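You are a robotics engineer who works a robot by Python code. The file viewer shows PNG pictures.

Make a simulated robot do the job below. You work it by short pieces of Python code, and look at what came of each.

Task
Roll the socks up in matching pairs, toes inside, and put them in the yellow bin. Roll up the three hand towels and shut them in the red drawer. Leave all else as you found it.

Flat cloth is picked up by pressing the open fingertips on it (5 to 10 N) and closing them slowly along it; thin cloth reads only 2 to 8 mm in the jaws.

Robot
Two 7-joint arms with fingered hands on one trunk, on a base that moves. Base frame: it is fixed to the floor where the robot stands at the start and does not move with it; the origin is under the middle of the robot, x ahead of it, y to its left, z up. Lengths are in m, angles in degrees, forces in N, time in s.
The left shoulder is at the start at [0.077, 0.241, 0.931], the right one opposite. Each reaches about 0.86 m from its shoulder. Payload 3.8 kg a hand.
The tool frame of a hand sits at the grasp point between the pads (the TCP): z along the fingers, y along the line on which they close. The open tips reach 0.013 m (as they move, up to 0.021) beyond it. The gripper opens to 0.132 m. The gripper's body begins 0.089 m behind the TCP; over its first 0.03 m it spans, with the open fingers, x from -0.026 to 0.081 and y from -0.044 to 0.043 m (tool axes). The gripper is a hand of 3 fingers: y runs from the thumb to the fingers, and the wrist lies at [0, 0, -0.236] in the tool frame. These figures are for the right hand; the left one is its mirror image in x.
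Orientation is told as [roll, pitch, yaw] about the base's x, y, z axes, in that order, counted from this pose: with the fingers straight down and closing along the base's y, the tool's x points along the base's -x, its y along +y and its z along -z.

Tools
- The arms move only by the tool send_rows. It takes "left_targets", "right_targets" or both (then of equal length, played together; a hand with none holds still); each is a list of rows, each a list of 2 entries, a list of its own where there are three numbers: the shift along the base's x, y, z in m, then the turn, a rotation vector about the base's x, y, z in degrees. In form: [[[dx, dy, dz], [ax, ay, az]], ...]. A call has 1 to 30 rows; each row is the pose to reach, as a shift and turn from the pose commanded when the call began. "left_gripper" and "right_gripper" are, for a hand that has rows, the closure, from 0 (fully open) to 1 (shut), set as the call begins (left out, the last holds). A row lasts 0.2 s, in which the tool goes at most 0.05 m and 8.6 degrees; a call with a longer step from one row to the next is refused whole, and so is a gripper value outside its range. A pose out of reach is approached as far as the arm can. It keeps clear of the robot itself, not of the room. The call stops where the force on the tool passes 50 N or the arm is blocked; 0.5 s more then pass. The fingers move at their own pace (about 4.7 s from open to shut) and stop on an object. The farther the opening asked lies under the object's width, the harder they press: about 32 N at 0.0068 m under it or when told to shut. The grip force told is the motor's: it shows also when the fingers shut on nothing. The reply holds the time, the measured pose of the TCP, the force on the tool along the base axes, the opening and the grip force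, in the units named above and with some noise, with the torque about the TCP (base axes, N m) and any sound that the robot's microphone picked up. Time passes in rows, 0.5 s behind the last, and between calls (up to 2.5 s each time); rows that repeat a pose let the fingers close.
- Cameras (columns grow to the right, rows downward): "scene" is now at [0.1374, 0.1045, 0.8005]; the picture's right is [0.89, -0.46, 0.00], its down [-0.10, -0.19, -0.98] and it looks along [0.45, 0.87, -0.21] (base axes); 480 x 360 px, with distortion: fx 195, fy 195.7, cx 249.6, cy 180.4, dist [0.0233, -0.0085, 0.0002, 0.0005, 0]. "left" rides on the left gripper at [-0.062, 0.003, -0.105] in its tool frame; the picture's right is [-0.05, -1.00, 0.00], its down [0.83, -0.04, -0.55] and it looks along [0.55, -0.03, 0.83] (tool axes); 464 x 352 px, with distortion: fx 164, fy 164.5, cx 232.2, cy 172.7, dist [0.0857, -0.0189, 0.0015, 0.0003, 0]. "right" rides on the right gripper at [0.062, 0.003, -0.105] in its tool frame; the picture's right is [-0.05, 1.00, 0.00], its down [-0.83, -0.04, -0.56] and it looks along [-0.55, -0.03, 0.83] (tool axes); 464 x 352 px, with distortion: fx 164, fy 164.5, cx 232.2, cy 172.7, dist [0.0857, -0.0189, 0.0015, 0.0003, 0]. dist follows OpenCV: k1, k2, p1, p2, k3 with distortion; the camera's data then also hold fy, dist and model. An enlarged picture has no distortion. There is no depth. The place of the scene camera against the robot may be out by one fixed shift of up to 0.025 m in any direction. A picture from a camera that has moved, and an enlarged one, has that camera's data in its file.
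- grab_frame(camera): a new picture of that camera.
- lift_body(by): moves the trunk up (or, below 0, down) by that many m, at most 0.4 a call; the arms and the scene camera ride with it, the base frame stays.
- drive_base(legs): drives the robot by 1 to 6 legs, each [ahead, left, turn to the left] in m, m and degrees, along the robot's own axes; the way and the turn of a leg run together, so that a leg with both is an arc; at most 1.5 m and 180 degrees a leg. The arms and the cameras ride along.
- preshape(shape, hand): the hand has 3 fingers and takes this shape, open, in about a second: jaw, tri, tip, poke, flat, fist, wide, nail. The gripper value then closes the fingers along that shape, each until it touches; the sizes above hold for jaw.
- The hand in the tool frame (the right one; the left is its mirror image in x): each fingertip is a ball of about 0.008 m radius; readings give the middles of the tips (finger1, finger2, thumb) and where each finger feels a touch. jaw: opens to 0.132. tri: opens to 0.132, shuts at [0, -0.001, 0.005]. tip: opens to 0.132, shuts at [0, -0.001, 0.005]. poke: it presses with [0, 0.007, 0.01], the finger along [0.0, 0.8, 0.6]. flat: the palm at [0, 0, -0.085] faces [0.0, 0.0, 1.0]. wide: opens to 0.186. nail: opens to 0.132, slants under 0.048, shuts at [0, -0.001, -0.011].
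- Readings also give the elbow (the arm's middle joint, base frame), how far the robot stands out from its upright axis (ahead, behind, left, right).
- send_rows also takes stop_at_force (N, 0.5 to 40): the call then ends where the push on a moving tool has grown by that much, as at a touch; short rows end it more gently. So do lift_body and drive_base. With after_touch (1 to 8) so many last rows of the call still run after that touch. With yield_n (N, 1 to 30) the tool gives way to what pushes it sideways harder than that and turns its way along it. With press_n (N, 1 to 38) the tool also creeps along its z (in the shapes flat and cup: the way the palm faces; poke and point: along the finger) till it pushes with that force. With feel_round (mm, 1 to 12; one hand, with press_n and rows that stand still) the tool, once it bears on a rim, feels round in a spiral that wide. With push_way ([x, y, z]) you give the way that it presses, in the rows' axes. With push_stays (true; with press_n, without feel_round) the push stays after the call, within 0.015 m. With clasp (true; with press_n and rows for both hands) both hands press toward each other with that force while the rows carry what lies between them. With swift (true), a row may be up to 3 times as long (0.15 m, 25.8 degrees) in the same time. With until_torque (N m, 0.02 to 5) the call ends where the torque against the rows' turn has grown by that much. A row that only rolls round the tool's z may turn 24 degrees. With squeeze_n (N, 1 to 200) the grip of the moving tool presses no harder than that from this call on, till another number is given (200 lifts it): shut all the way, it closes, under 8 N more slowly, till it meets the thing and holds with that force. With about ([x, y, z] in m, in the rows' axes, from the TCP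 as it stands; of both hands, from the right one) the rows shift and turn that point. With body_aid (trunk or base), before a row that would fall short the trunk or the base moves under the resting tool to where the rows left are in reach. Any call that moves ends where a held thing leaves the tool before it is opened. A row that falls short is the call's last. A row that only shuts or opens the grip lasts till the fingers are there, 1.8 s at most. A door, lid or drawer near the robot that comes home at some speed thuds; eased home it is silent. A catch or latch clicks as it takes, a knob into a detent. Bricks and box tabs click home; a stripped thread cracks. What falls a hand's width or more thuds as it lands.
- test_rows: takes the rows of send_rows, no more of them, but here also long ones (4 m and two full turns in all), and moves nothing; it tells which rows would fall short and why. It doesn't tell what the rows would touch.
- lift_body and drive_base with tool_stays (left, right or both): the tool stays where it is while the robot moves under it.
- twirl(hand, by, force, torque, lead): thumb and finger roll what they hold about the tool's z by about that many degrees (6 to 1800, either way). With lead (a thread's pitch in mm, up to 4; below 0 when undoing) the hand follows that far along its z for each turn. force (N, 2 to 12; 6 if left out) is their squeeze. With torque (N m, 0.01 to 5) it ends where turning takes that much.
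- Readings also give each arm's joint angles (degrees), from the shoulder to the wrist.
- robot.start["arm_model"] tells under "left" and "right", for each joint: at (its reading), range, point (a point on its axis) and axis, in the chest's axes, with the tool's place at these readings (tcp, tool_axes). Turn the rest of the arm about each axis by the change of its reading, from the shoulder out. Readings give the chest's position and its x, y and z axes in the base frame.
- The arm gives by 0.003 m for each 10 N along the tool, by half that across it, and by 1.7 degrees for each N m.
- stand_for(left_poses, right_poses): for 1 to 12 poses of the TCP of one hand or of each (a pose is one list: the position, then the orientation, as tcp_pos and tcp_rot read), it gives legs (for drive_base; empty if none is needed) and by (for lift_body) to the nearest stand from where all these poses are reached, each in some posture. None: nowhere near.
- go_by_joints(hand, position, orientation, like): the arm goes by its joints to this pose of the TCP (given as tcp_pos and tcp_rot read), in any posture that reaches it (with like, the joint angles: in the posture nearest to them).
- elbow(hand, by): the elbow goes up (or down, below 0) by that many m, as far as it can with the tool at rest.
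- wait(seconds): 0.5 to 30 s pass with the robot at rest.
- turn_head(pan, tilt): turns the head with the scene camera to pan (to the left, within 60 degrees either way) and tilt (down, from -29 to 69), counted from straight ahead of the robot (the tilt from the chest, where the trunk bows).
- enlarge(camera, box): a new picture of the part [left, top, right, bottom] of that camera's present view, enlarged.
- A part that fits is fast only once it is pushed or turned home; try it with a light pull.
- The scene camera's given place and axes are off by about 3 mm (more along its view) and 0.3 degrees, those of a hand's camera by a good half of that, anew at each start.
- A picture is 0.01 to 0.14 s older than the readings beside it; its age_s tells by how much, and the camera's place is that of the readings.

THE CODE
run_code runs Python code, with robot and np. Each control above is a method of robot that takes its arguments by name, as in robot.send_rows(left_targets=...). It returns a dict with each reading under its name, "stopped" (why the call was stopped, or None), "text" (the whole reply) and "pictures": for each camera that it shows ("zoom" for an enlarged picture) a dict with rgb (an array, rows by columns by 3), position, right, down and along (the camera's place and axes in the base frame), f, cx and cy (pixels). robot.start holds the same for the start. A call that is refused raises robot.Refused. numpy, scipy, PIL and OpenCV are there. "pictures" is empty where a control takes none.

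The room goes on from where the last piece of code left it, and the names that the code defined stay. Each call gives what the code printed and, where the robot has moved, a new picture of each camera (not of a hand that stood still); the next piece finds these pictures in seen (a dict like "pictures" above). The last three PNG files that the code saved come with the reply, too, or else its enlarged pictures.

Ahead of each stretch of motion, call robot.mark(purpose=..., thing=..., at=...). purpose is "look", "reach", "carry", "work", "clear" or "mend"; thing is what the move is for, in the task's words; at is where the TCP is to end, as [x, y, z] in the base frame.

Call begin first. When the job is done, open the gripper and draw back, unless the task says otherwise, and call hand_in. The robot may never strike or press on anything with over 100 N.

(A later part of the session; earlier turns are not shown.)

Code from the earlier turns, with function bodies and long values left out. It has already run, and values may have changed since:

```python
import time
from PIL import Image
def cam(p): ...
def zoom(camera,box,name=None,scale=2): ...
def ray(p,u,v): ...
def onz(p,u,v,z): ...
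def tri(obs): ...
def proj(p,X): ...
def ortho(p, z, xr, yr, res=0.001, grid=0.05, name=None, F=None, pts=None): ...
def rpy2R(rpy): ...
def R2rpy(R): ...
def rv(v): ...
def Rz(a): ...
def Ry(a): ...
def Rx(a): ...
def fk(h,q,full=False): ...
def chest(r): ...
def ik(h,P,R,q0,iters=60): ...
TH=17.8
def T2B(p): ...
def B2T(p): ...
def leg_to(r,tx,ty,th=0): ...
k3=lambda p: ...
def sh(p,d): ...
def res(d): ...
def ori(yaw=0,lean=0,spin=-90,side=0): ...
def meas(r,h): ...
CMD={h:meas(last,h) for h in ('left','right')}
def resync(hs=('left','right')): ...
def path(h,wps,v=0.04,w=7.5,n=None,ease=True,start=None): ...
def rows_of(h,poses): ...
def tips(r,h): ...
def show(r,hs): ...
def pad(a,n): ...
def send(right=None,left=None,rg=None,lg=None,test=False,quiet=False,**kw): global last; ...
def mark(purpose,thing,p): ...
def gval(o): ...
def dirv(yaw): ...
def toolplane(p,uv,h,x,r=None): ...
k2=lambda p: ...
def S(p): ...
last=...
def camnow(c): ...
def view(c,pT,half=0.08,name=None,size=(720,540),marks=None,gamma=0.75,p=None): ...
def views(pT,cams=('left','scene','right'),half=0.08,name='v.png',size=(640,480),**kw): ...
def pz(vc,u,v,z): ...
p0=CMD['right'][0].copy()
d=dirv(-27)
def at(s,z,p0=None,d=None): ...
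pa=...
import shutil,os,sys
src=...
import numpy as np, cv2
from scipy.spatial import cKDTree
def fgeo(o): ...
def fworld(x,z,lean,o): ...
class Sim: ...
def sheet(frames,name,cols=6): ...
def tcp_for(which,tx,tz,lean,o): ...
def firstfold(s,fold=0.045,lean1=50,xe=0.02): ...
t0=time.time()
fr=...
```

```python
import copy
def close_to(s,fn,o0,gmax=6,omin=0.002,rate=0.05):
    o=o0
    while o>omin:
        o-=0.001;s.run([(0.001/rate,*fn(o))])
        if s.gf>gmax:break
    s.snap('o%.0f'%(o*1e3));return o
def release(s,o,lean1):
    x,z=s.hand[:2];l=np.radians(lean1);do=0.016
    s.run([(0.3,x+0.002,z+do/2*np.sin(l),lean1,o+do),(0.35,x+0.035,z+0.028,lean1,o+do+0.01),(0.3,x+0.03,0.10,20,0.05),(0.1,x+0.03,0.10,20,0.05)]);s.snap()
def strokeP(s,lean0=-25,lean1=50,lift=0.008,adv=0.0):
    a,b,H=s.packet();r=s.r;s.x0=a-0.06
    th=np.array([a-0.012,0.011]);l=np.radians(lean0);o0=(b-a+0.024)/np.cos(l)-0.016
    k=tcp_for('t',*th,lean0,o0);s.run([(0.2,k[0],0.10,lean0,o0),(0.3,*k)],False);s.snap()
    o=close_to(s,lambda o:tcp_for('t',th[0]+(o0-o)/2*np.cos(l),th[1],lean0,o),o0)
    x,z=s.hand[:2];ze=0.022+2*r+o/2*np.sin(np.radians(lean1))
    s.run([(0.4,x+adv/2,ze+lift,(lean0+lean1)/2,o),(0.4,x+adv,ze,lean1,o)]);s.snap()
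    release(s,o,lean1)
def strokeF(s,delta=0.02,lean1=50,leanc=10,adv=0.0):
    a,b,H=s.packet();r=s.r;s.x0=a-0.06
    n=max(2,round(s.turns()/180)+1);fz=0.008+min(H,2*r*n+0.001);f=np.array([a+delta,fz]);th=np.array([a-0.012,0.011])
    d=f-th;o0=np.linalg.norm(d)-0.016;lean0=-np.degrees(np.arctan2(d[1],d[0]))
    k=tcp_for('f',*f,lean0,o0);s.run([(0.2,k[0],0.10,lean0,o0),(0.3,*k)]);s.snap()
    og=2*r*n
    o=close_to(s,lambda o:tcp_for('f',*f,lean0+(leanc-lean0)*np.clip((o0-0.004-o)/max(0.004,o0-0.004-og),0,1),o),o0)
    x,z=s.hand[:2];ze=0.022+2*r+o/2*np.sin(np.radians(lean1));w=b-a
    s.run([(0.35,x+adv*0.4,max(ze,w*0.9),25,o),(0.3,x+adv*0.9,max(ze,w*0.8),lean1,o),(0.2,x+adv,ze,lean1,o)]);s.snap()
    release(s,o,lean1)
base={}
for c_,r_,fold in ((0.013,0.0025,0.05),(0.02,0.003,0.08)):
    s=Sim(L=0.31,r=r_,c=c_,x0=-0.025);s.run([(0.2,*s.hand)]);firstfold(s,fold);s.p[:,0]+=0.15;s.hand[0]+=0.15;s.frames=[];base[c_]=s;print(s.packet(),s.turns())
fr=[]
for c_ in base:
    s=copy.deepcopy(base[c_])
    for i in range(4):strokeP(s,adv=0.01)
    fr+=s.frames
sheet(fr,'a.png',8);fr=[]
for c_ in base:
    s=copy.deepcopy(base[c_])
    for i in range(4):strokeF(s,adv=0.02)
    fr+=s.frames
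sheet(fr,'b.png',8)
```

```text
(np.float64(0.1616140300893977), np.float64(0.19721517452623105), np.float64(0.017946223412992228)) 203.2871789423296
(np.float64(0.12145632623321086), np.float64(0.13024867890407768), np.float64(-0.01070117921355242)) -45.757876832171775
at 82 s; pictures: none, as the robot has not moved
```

View /workdir/runs/start0/a.png

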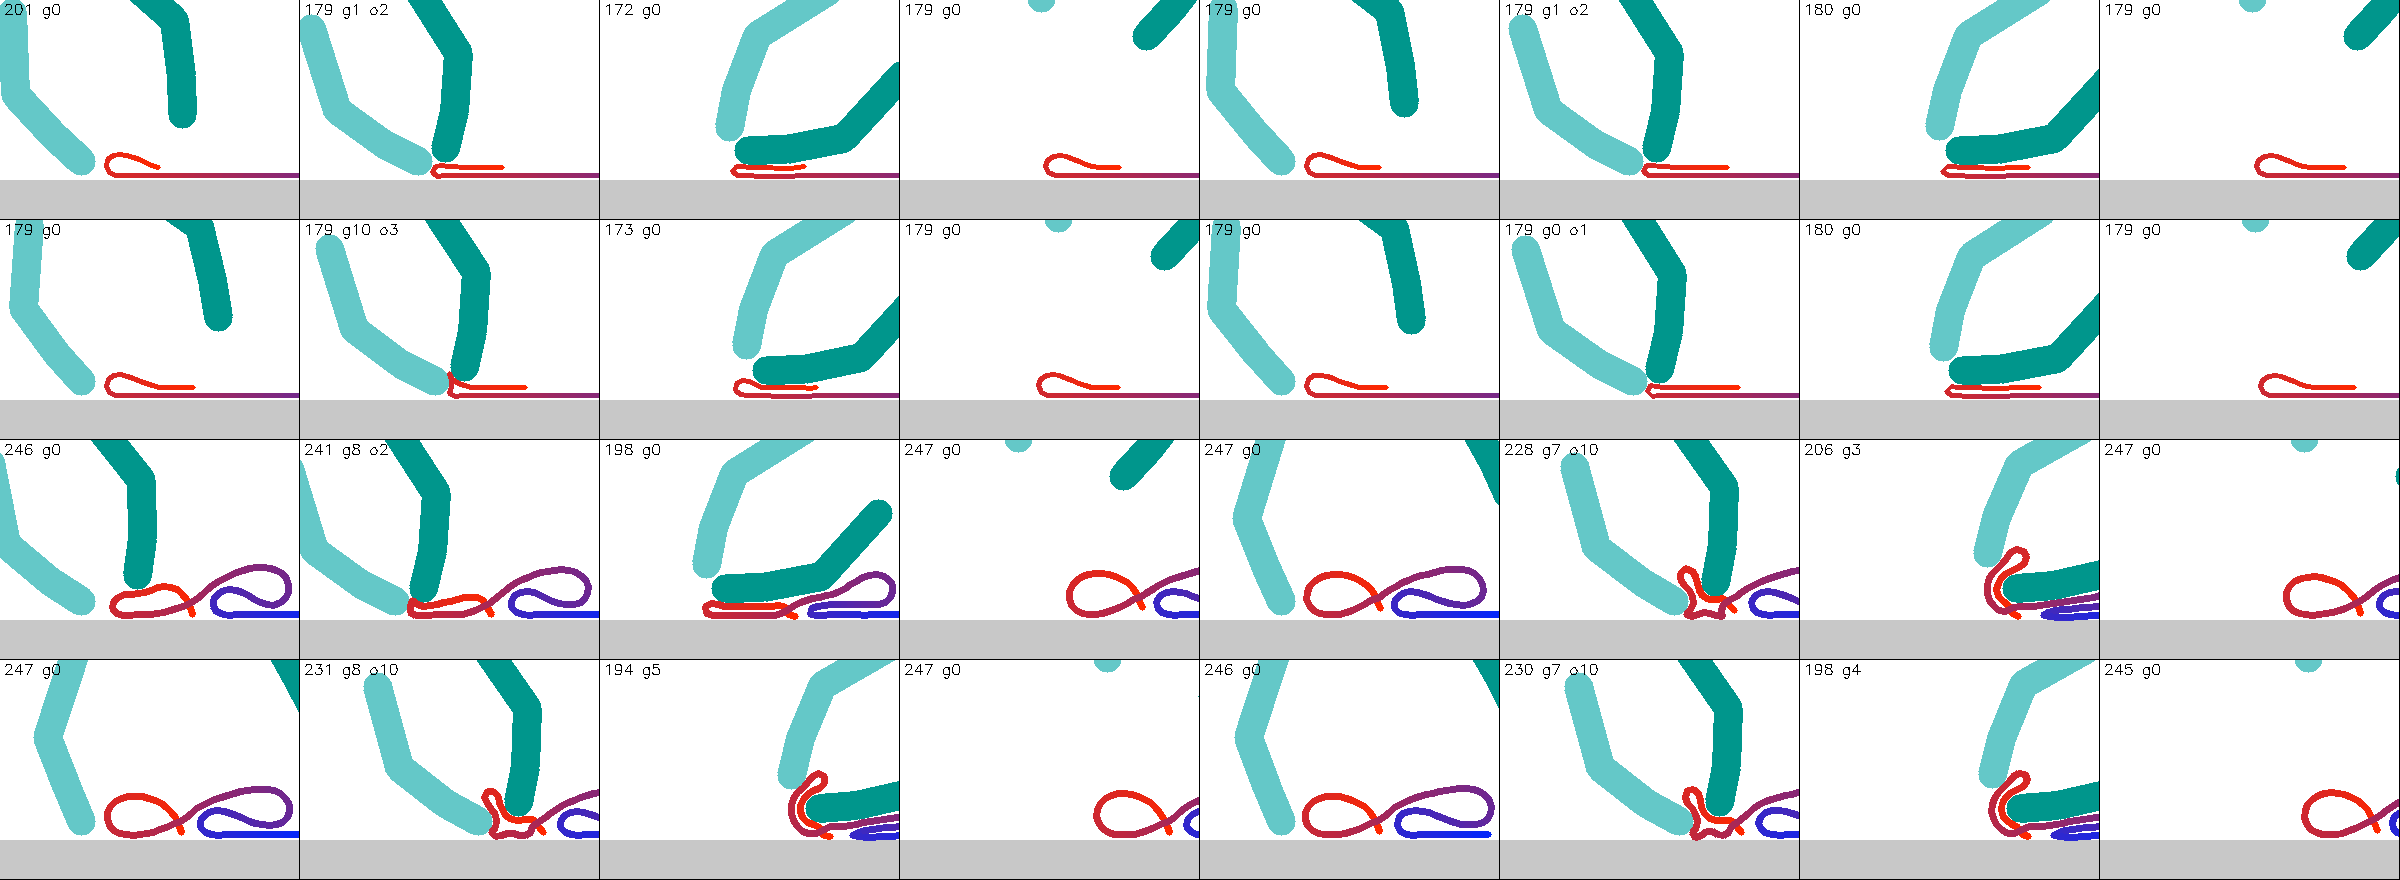

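View /workdir/runs/start0/b.png

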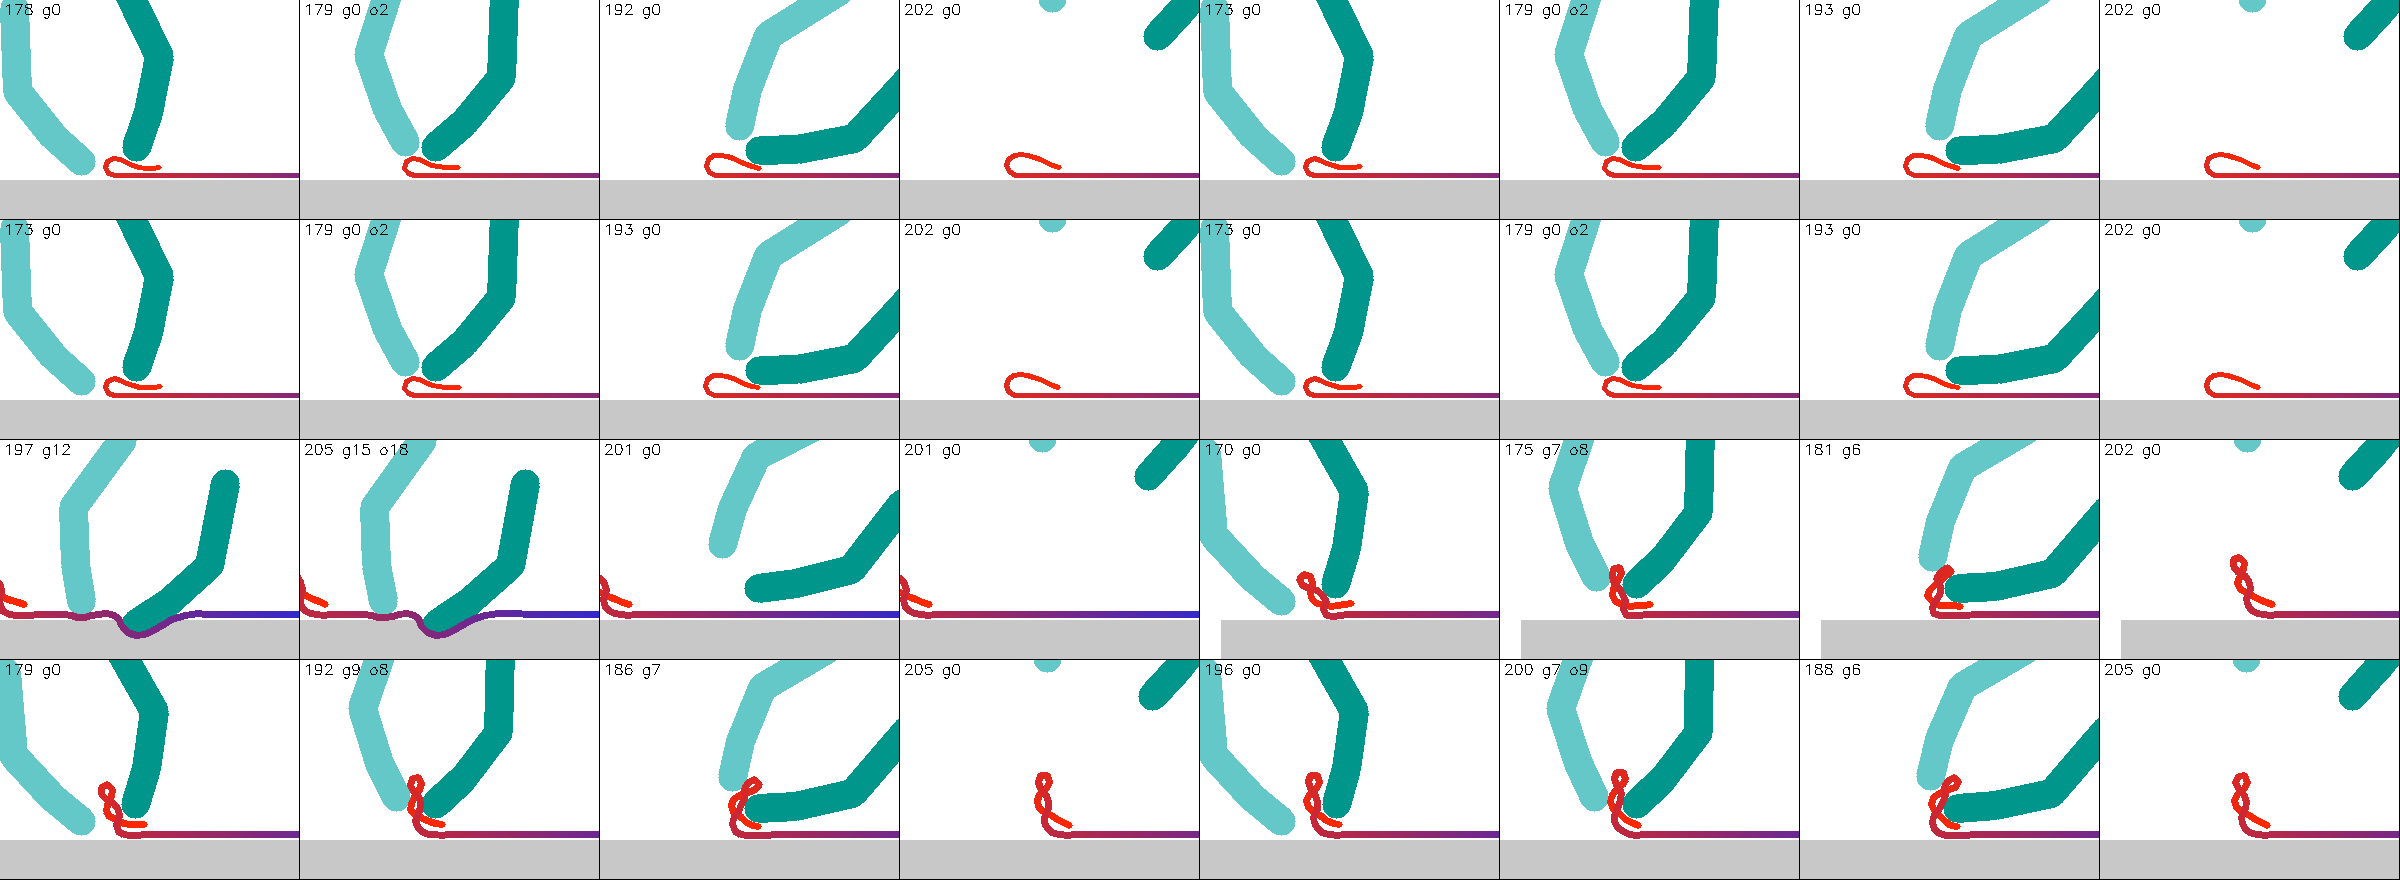

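```python
def sheet(frames,name,cols=6):
    fr=list(frames)+[np.full_like(frames[0],255)]*(-len(frames)%cols)
    Image.fromarray(np.vstack([np.hstack(fr[i:i+cols]) for i in range(0,len(fr),cols)])).save(name)
def flip(s,o,wg,xe,lean1=50):
    r=s.r;ze=0.022+2*r+o/2*np.sin(np.radians(lean1));R=wg+0.012
    s.run([(0.3,-0.008,0.6*R+0.012,-35,o),(0.3,xe+0.002,R+0.008,0,o)]);s.snap()
    s.run([(0.25,xe+0.008+R*0.5,max(ze,R*0.87+0.004),30,o),(0.25,xe+0.01+R*0.85,max(ze,R*0.5+0.006),lean1,o),(0.15,xe+0.01+R*0.92,ze,lean1,o)]);s.snap()
    release(s,o,lean1)
def strokeE(s,delta=0.018,lean0=-60,lean1=50,xe=0.0,k=1.0):
    a,b,H=s.packet();r=s.r;s.x0=-0.07
    n=max(2,round(s.turns()/180)+1);fz=0.008+min(H-0.002,2*r*n+0.002)
    o0=0.055;l0=lean0
    kk=tcp_for('f',a+delta,fz,l0,o0);s.run([(0.2,kk[0],0.10,l0,o0),(0.3,*kk)]);s.snap()
    xf=min(a+delta,0.004+0.25*(fz-0.008)-0.004)
    s.run([(0.3,*tcp_for('f',xf,fz,l0,o0))])
    o=close_to(s,lambda o:tcp_for('f',xf,fz,l0,o),o0,gmax=5,rate=0.08)
    flip(s,o,(b-a-delta)*k,xe,lean1)
def first(s,wg):
    r=s.r;s.x0=-0.07
    s.hand=np.array(tcp_for('f',-0.004,0.03,-60,0.04));s.run([(0.3,*tcp_for('f',-0.004,0.009+2*r,-60,0.04))])
    og=2*r-0.0015;s.run([(0.5,*tcp_for('f',-0.004,0.009+2*r,-60,og))],True);flip(s,og,wg,0.0)
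for c_,r_,wg,nm in ((0.013,0.0025,0.025,'a.png'),(0.02,0.003,0.055,'b.png')):
    s=Sim(L=0.33,r=r_,c=c_,x0=-0.02);s.run([(0.2,*s.hand)]);first(s,wg);s.snap()
    for i in range(4):strokeE(s)
    sheet(s.frames,nm,5)
```

```text
at 82 s; pictures: a.png, b.png
```

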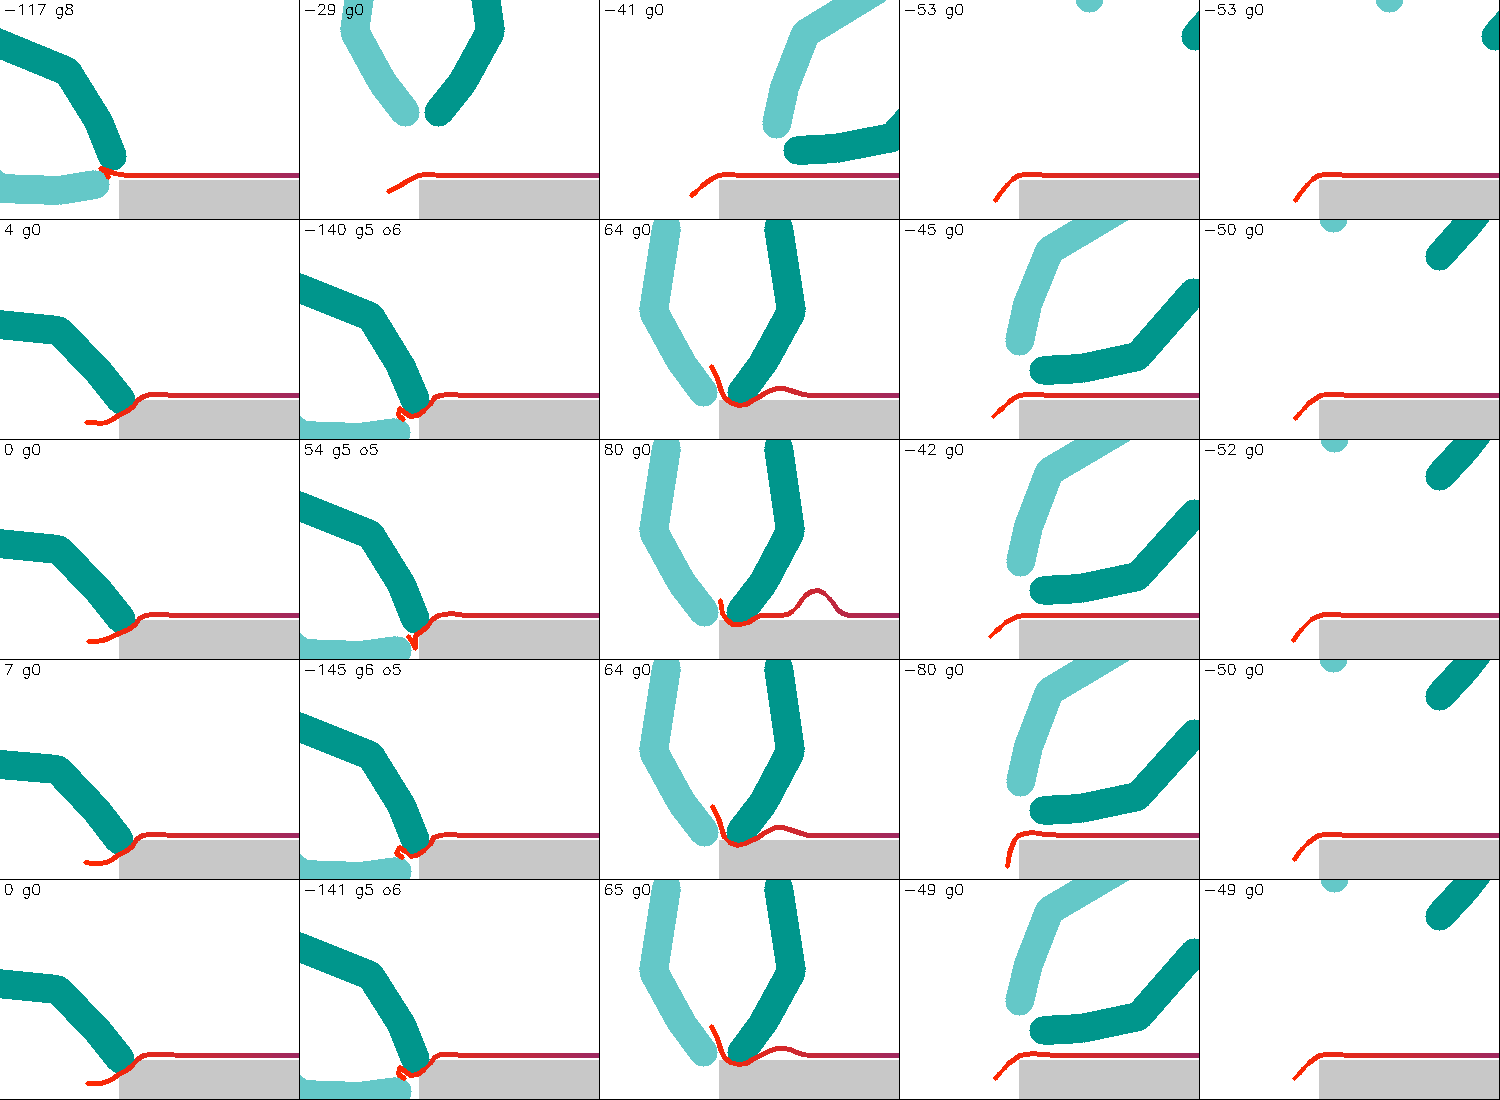

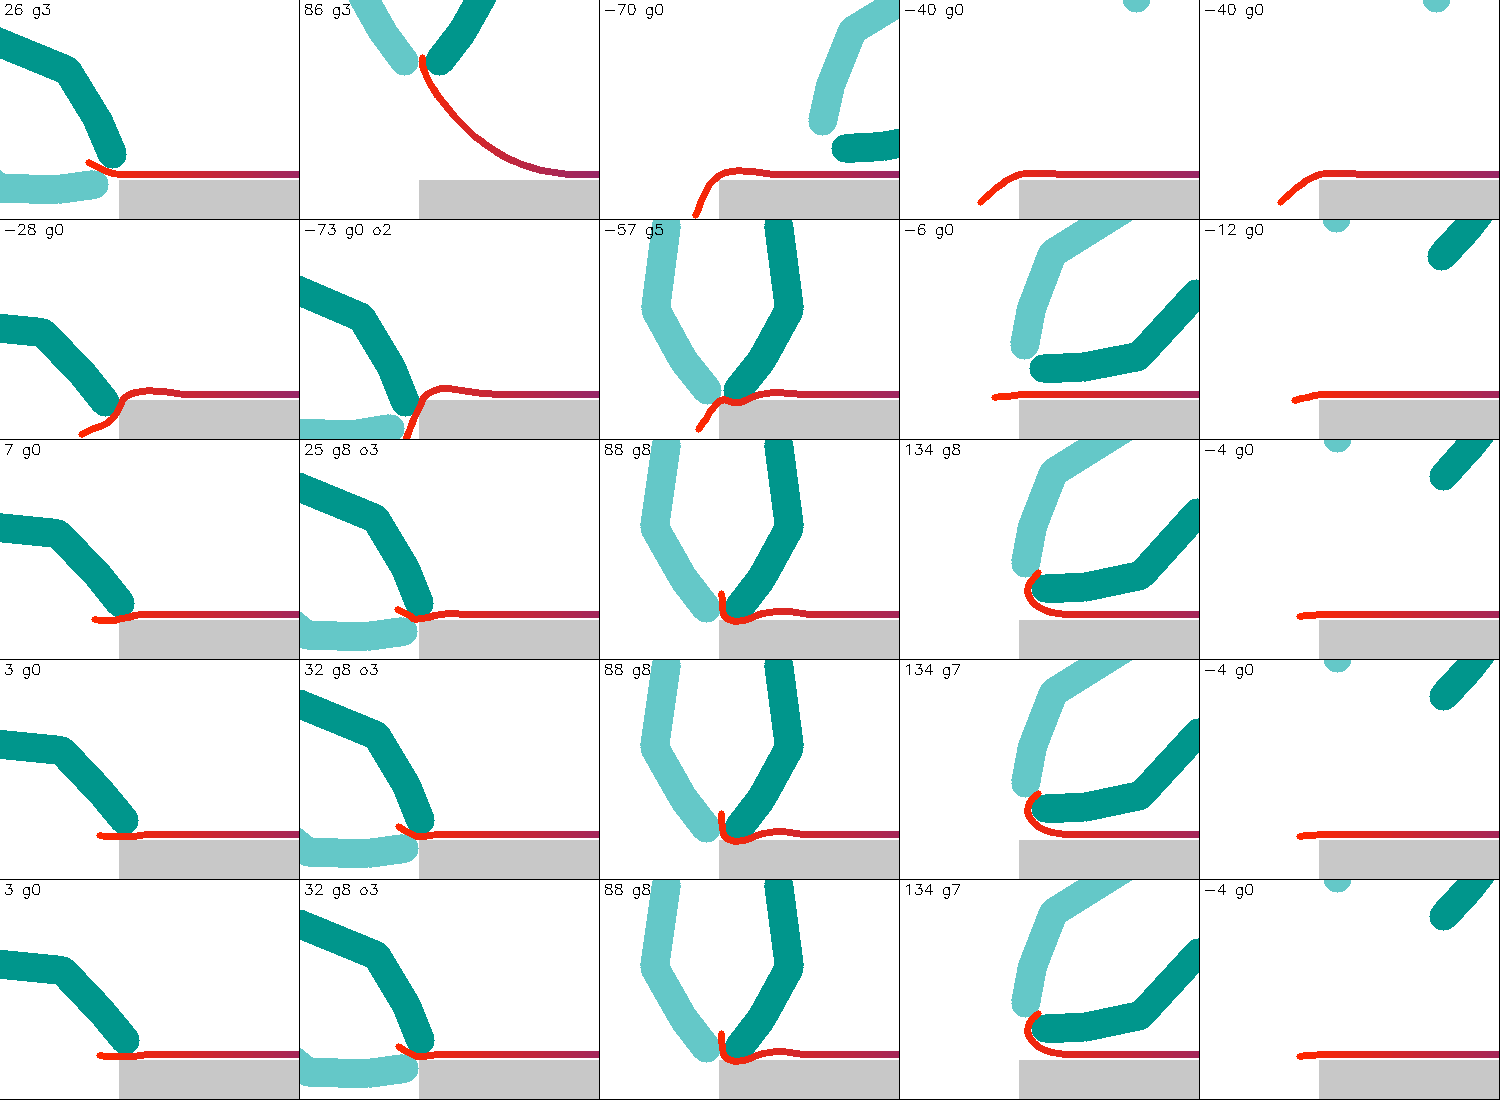

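```python
def folded(L,r,c,flap,a=0.0,**kw):
    s=Sim(L=L,r=r,c=c,**kw);R=0.006;u=np.arange(s.N)*s.h;P=[]
    for t in u:
        if t<flap:P.append((a+r+R+flap-t,r+2*R))
        elif t<flap+np.pi*R:th=(t-flap)/R;P.append((a+r+R-R*np.sin(th),r+R+R*np.cos(th)))
        else:P.append((a+r+R+t-flap-np.pi*R,r))
    s.p=np.array(P);s.hand=np.array([0,0.12,0,0.05]);s.run([(0.5,*s.hand)]);s.p[:,0]+=a-s.packet()[0];return s
def strokeE(s,delta=0.02,lean0=-60,lean1=50,xe=0.0,k=1.0):
    a,b,H=s.packet();r=s.r;s.x0=-0.07
    n=max(2,round(s.turns()/180)+1);fz=0.008+min(H-0.002,2*r*n+0.002)
    o0=0.055;l0=lean0
    kk=tcp_for('f',a+delta,fz,l0,o0);s.run([(0.2,kk[0],0.10,l0,o0),(0.3,*kk)]);s.snap()
    xf=min(a+delta,-0.003)
    s.run([(0.3,*tcp_for('f',xf,fz,l0,o0))])
    o=close_to(s,lambda o:tcp_for('f',xf,fz+0.002,l0,o),o0,gmax=9,rate=0.08)
    flip(s,o,(b-a-delta)*k,xe,lean1)
for c_,r_,fl,nm in ((0.013,0.0025,0.04,'a.png'),(0.02,0.003,0.07,'b.png')):
    s=folded(0.36,r_,c_,fl);print(s.packet())
    for i in range(5):strokeE(s)
    sheet(s.frames,nm,5)
```

```text
(np.float64(0.0), np.float64(0.05004764330500519), np.float64(0.017118058360225338))
(np.float64(0.0), np.float64(0.07924643398511588), np.float64(0.023667832256525908))
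at 82 s; pictures: a.png, b.png
```

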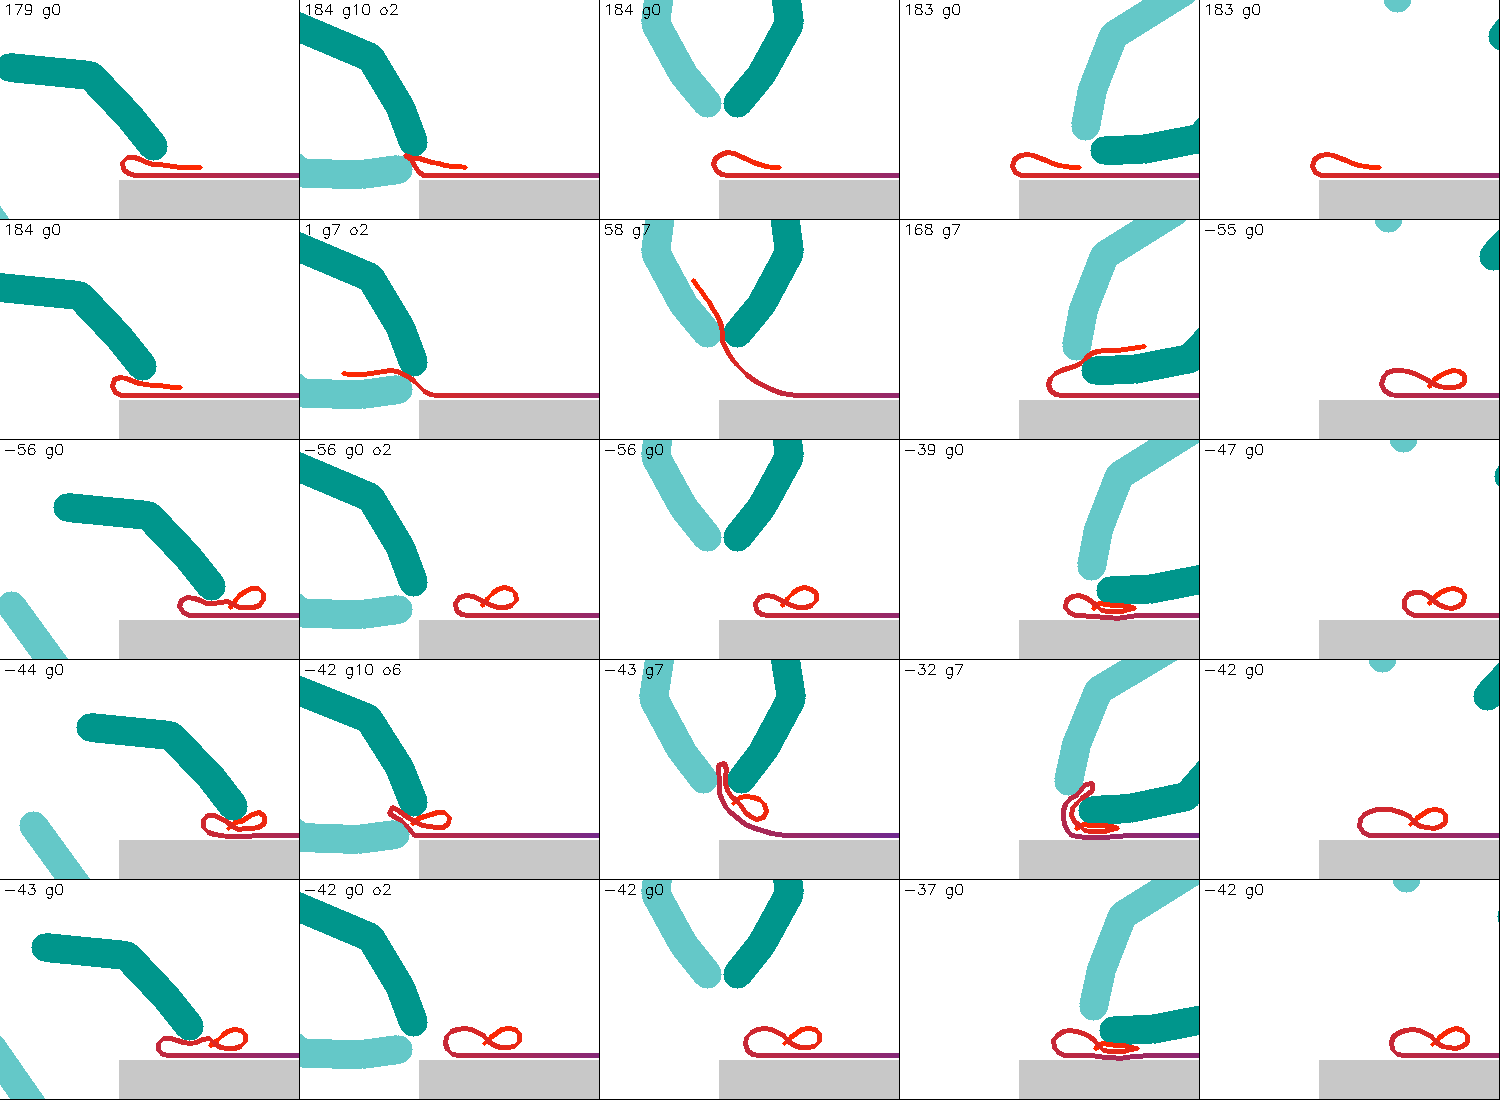

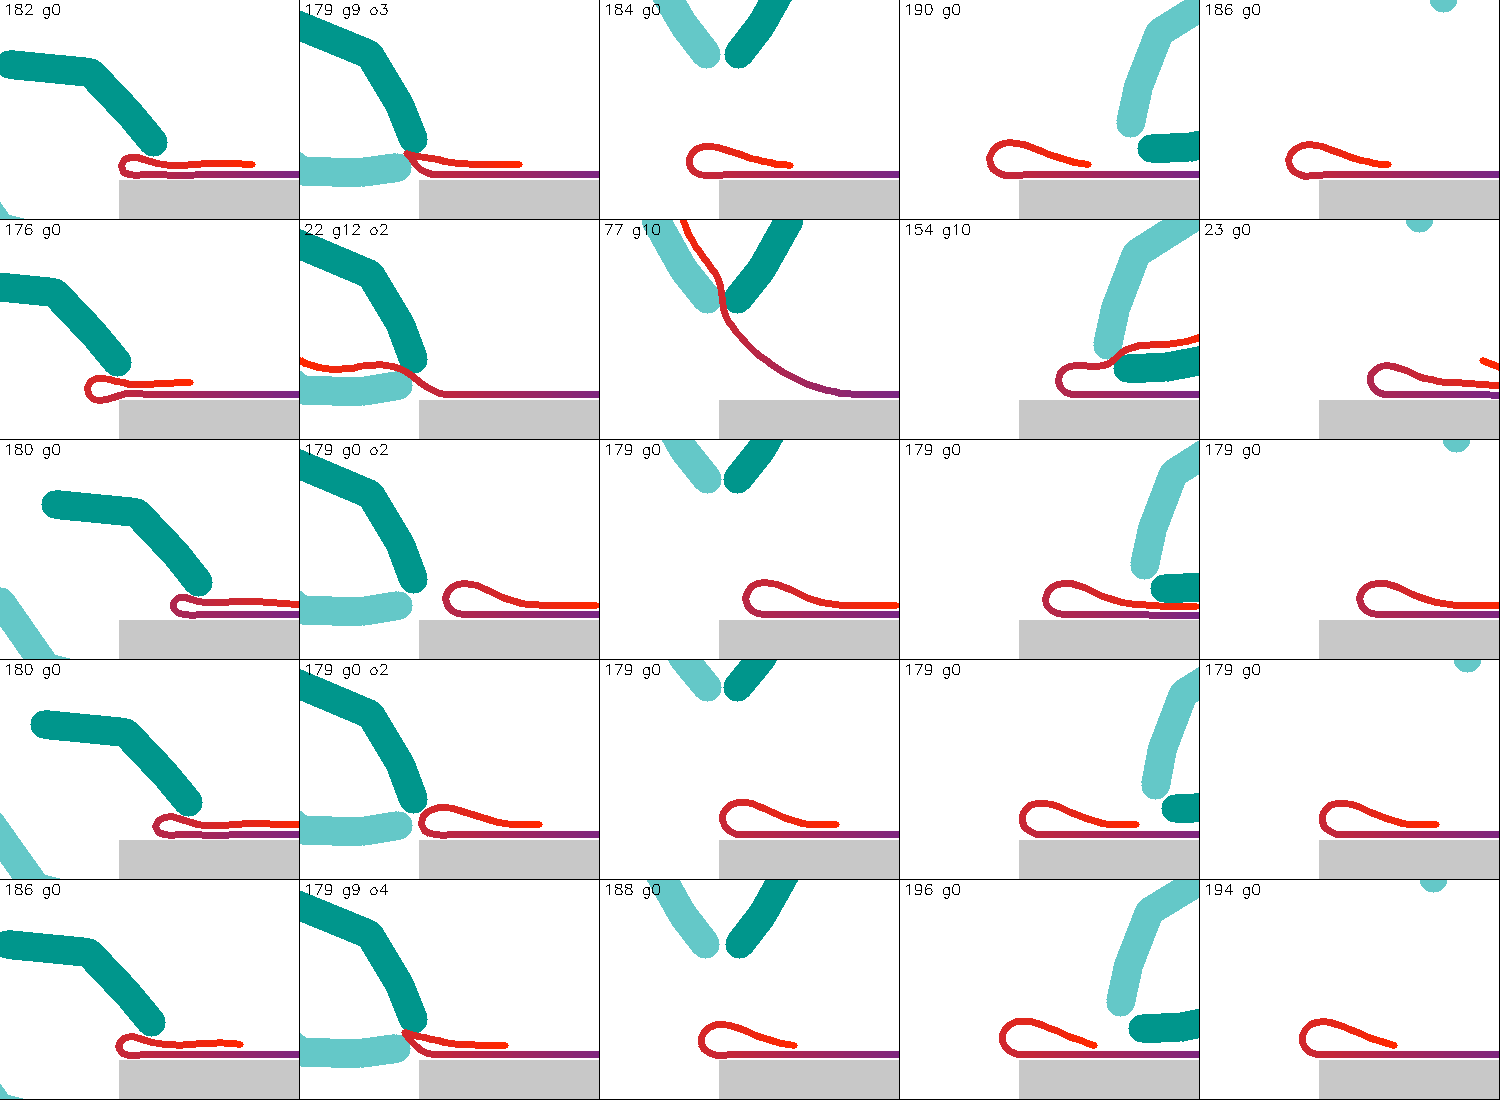

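```python
def mk(L,r,c,**kw):
    s=Sim(L=L,r=r,c=c,**kw);s.dt=1.25e-4;s.ks=2.4e7;s.kc=1e7;return s
def hem_start(L,r,c,hem=0.03,wg=0.03,lean1=55,**kw):
    s=mk(L,r,c,**kw);X=0.15;Z=0.06;s.x0=X-0.07
    # hem: free end on the front side, apex inside the hand
    P=[];u=np.arange(s.N)*s.h;R=r*1.3;top=Z+0.012
    for t in u:
        if t<hem:P.append((X+R,top-hem+t))
        elif t<hem+np.pi*R:th=(t-hem)/R;P.append((X+R*np.cos(th),top+R*np.sin(th)))
        else:
            q=t-hem-np.pi*R;Rb=0.02;v=top-r-Rb
            if q<v:P.append((X-R,top-q))
            elif q<v+np.pi/2*Rb:th=(q-v)/Rb;P.append((X-R+Rb-Rb*np.cos(th),r+Rb-Rb*np.sin(th)))
            else:P.append((X-R+Rb+q-v-np.pi/2*Rb,r))
    s.p=np.array(P);o=4*r-0.001;s.hand=np.array([X,Z,0,2*R+2*r]);s.run([(0.01,X,Z,0,o),(0.2,X,Z,0,o)]);s.snap()
    ze=0.022+2*r+o/2*np.sin(np.radians(lean1))
    s.run([(0.3,X+0.01,0.05,25,o),(0.3,X+0.01+wg*0.7,0.042,lean1,o),(0.2,X+0.01+wg,ze,lean1,o)]);s.snap();release(s,o,lean1);s.snap();return s
def strokeP(s,lean0=-10,lean1=55,lift=0.006,adv=0.02,gmax=5):
    a,b,H=s.packet();r=s.r;s.x0=a-0.06
    up=s.p[s.p[:,1]>2*r+0.004];b=up[:,0].max()+r
    th=np.array([a-0.012,0.011]);l=np.radians(lean0);o0=(b-a+0.026)/np.cos(l)-0.016
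    def pose(o):
        ln=min(lean0,-np.degrees(np.arcsin(min(0.9,(2*r)/(o+0.016)))));return tcp_for('t',th[0]+(o0-o)/2*np.cos(l),th[1],ln,o)
    k=pose(o0);s.run([(0.15,k[0],0.10,lean0,o0),(0.25,*k)],False);s.snap()
    o=close_to(s,pose,o0,gmax=gmax,omin=0.008,rate=0.08)
    x,z=s.hand[:2];ze=0.022+2*r+o/2*np.sin(np.radians(lean1))
    s.run([(0.3,x+adv/2,ze+lift,(lean0+lean1)/2,o),(0.3,x+adv,ze,lean1,o)]);s.snap()
    release(s,o,lean1)
t0=time.time();base={}
for c_,r_,nm in ((0.013,0.0028,'a.png'),(0.02,0.003,'b.png')):
    s=hem_start(0.36,r_,c_);base[c_]=copy.deepcopy(s)
    for i in range(4):
        try:strokeP(s)
        except Exception as e:print(e);break
    sheet(s.frames,nm,4);print(time.time()-t0)
```

```text
16.08189105987549
33.39702367782593
at 82 s; pictures: a.png, b.png
```

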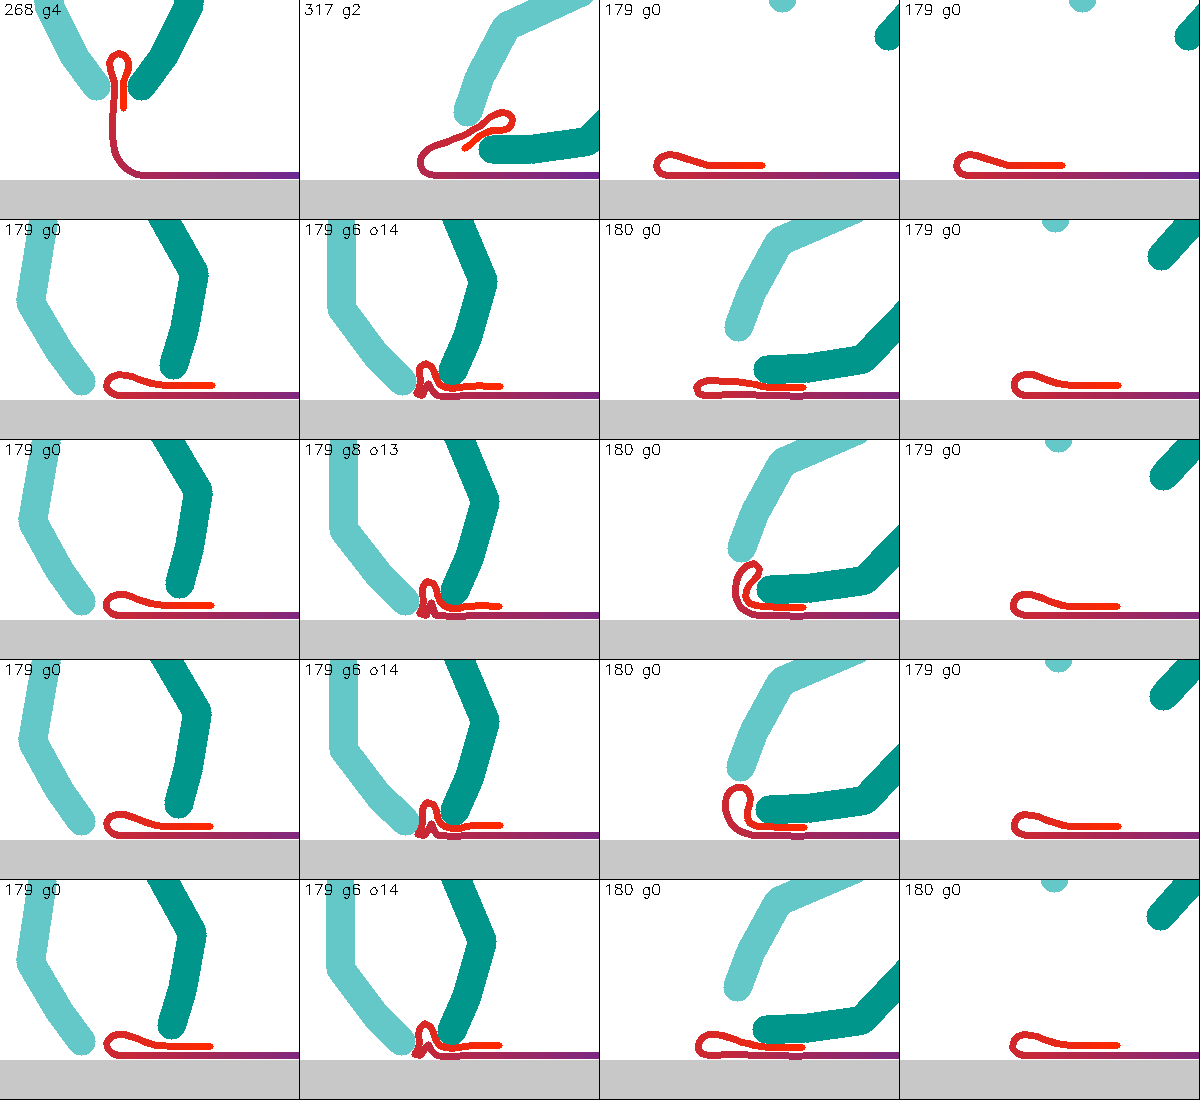

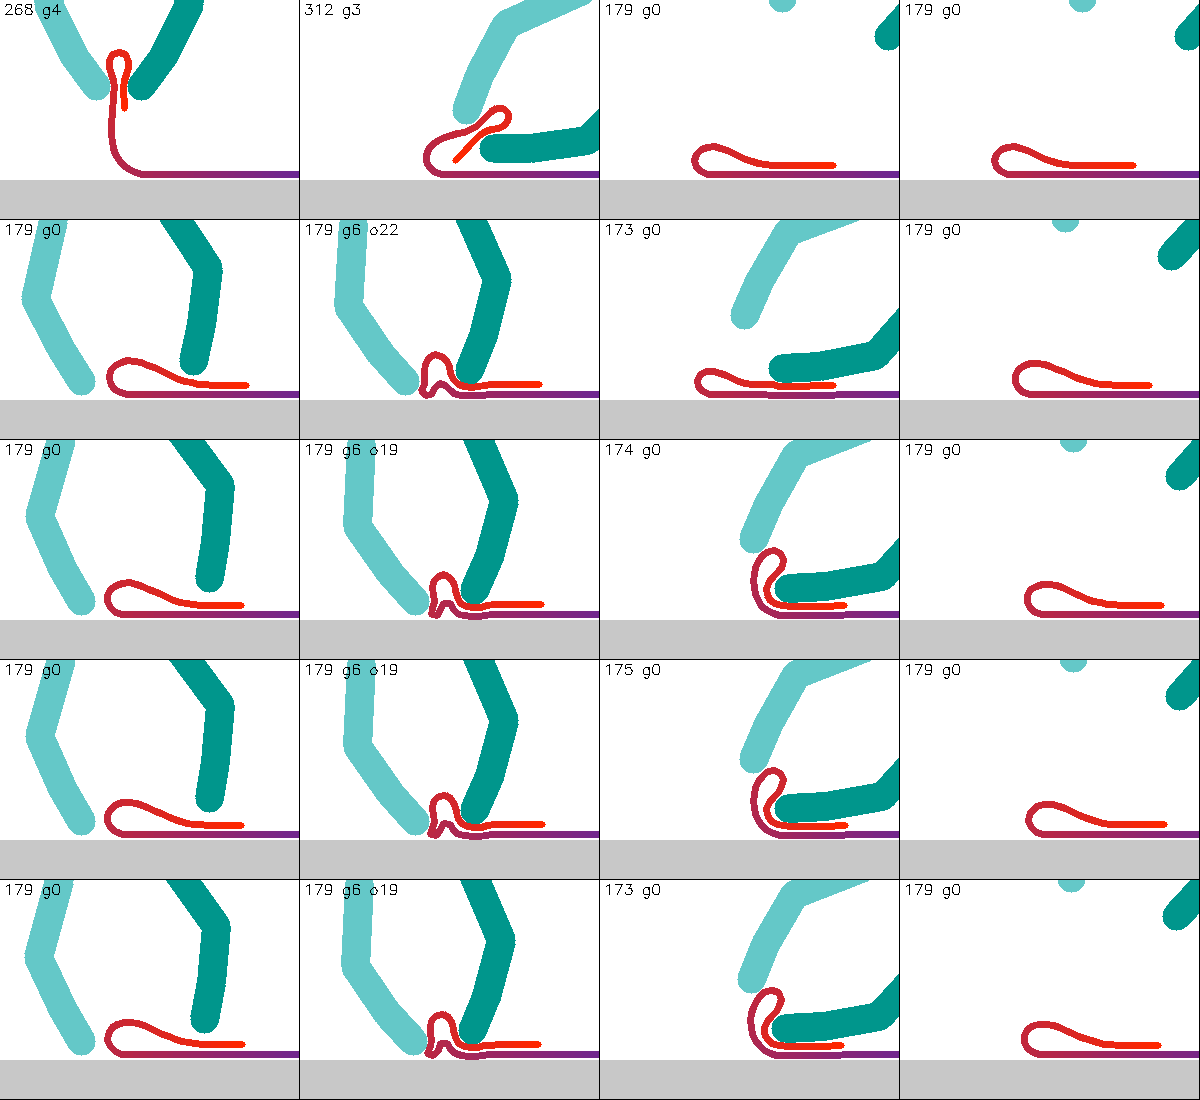

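```python
def baseT(r=None):
    r=r or last;x,y,hd=r['robot x, y, heading'];return B2T([x,y,0]),hd-TH
def trytest(**P):
    t=robot.test_rows(**{h+'_targets':rows_of(h,p) for h,p in P.items()})['text']
    return 'OK' if 'every row' in t else ' / '.join(l[:150] for l in t.split('\n') if 'fall short' in l)
b,_=baseT();print(b)
for yaw in (-27,0,20):
  for X,Y in ((0.32,-0.2),(0.36,-0.2),(0.40,-0.2),(0.32,-0.28),(0.36,-0.28)):
    P=b+np.array([X,Y,0]);d=dirv(yaw);q=lambda s,z:P+s*d+[0,0,z]
    seq=[(q(0.03,0.88),ori(yaw,20)),(q(0,0.86),ori(yaw,-30)),(q(-0.02,0.80),ori(yaw,-60)),(q(0,0.85),ori(yaw,-20)),(q(0.02,0.85),ori(yaw,20)),(q(0.045,0.835),ori(yaw,42)),(q(0.05,0.835),ori(yaw,50)),(q(0.075,0.86),ori(yaw,45))]
    print(yaw,X,Y,trytest(right=seq))
```

```text
[-0.26246709  0.61759984  0.        ]
-27 0.32 -0.2 right hand would fall short: row 3 (row 3: joint 6, 7 at its end (1 is at the shoulder); short by 0.015 m and 7.0 degrees; another posture of the arm 
-27 0.36 -0.2 OK
-27 0.4 -0.2 OK
-27 0.32 -0.28 right hand would fall short: row 2, 3, 4, 5, 6, 7, 8 (row 2: joint 4 at its end (1 is at the shoulder); short by 0.007 m and 9.0 degrees; another post
-27 0.36 -0.28 OK
0 0.32 -0.2 right hand would fall short: row 2, 3, 4 (row 2: joint 4 at its end (1 is at the shoulder); short by 0.008 m and 11.0 degrees; another posture of the 
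0 0.36 -0.2 OK
0 0.4 -0.2 right hand would fall short: row 7, 8 (row 7: joint 6 at its end (1 is at the shoulder); short by 0.003 m and 4.0 degrees; the last pose is in reach w
0 0.32 -0.28 right hand would fall short: row 2, 3, 4 (row 2: joint 4 at its end (1 is at the shoulder); short by 0.007 m and 10.0 degrees; another posture of the 
0 0.36 -0.28 OK
20 0.32 -0.2 right hand would fall short: row 2, 3, 4 (row 2: joint 4 at its end (1 is at the shoulder); short by 0.007 m and 10.0 degrees; another posture of the 
20 0.36 -0.2 OK
20 0.4 -0.2 right hand would fall short: row 7, 8 (row 7: joint 6 at its end (1 is at the shoulder); short by 0.002 m and 3.0 degrees; the last pose is in reach w
20 0.32 -0.28 OK
20 0.36 -0.28 OK
at 85 s; pictures: scene
```

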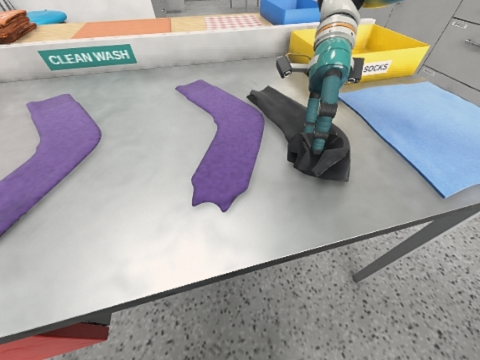

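```python
def drive(tx,ty,th=0,**kw):
    global last
    r=robot.drive_base(legs=[leg_to(last,tx,ty,th)],**kw);last=r;resync();print('base',baseT()[0].round(3),round(baseT()[1],1),r['stopped']);return r
mark('mend','grey socks',[0.045,0.476,0.825])
r=send(right=path('right',[([0.140,0.428,0.86],ori(-27,35)),([0.135,0.43,0.865],ori(-27,0))],v=0.015),quiet=True)
drive(-0.36,0.665)
r=send(right=path('right',[([0.04,0.478,0.824],ori(-27,-12))],v=0.012))
r=send(right=[CMD['right']]*1,rg=gval(0.035))
r=send(right=path('right',[([0.025,0.486,0.875],ori(-27,-35))],v=0.015),rg=gval(0.055))
V=views([0.04,0.478,0.82],half=0.10,name='b.png')
```

```text
base [-0.362  0.668  0.   ] -0.3 None
right T [0.0391 0.4784 0.8248] z-axis [ 0.18 -0.09 -0.98] F [-0.   0.2  0.8] open 0.0 grip 11.5 q [81.1, 58.4, -91.7, 119.8, 63.7, -72.7, 112.4] tipz [0.8207 0.8228 0.8197]
    time: 91.9 | right joints allow a turn about the tool's z of: [90.0, -310.0]
right T [0.0393 0.4781 0.8248] z-axis [ 0.18 -0.09 -0.98] F [-0.2  0.2  0.2] open 0.0361 grip 0.0 q [81.1, 58.4, -91.7, 119.8, 63.7, -72.7, 112.3] tipz [0.8247 0.8259 0.8151]
    time: 93.0 | right joints allow a turn about the tool's z of: [90.0, -310.0]
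right T [0.0243 0.4862 0.8759] z-axis [ 0.51 -0.26 -0.82] F [-0.  -0.1  0. ] open 0.0552 grip 0.0 q [85.6, 51.4, -96.8, 135.5, 43.3, -95.8, 135.6] tipz [0.8924 0.892  0.8514]
    time: 94.5 | right joints allow a turn about the tool's z of: [60.0, -350.0]
at 95 s; pictures: scene, right, left, b.png
```

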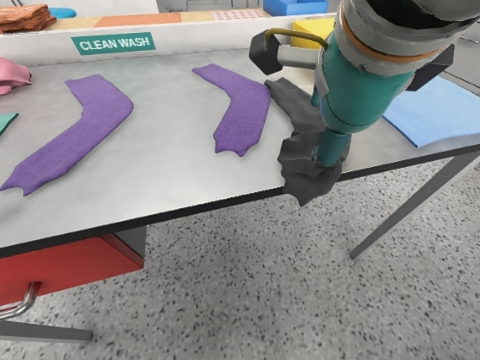

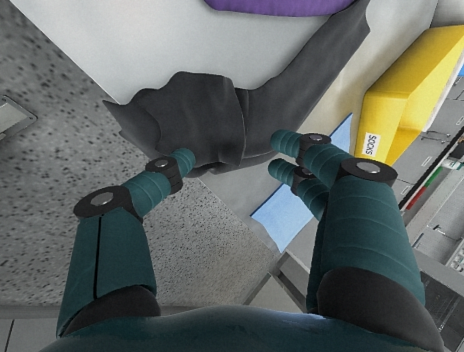

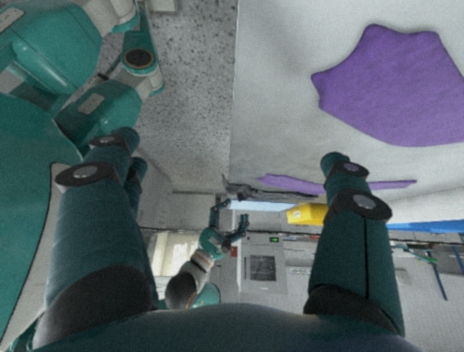

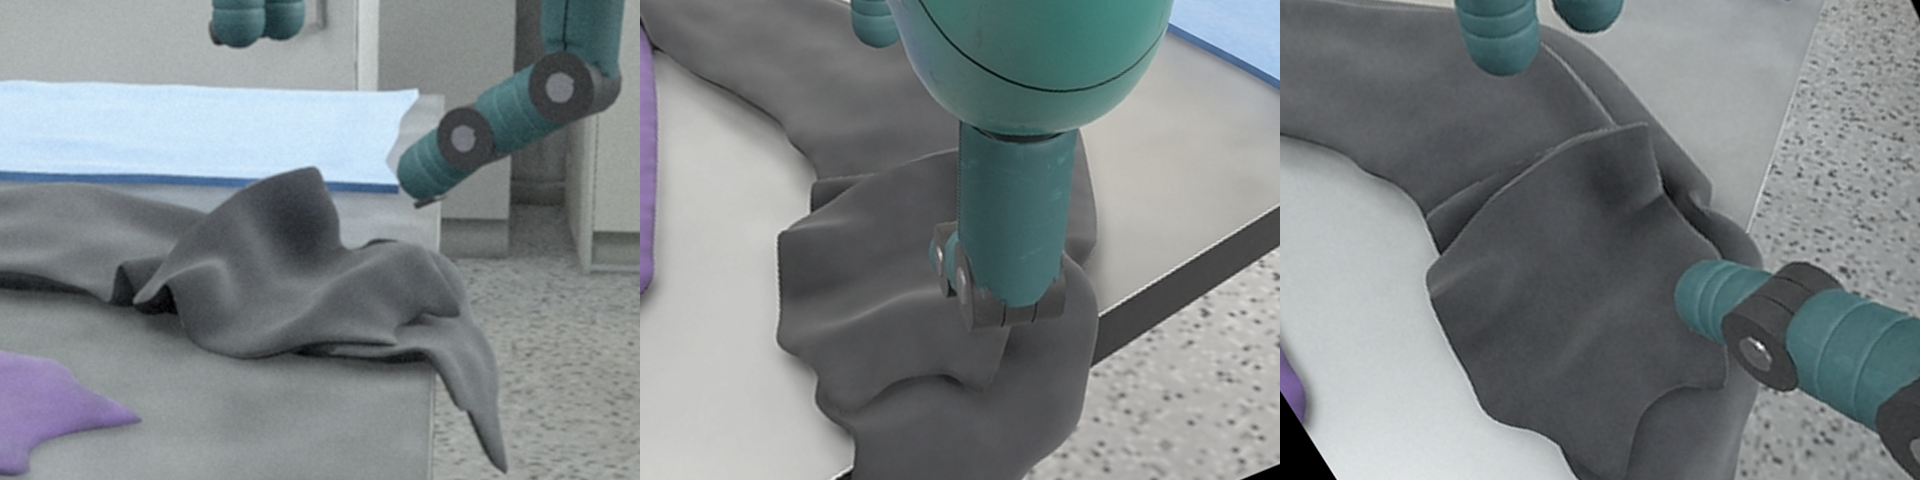

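```python
V=views([0.0,0.50,0.795],half=0.07,name='b.png')
```

```text
at 95 s; pictures: b.png
```

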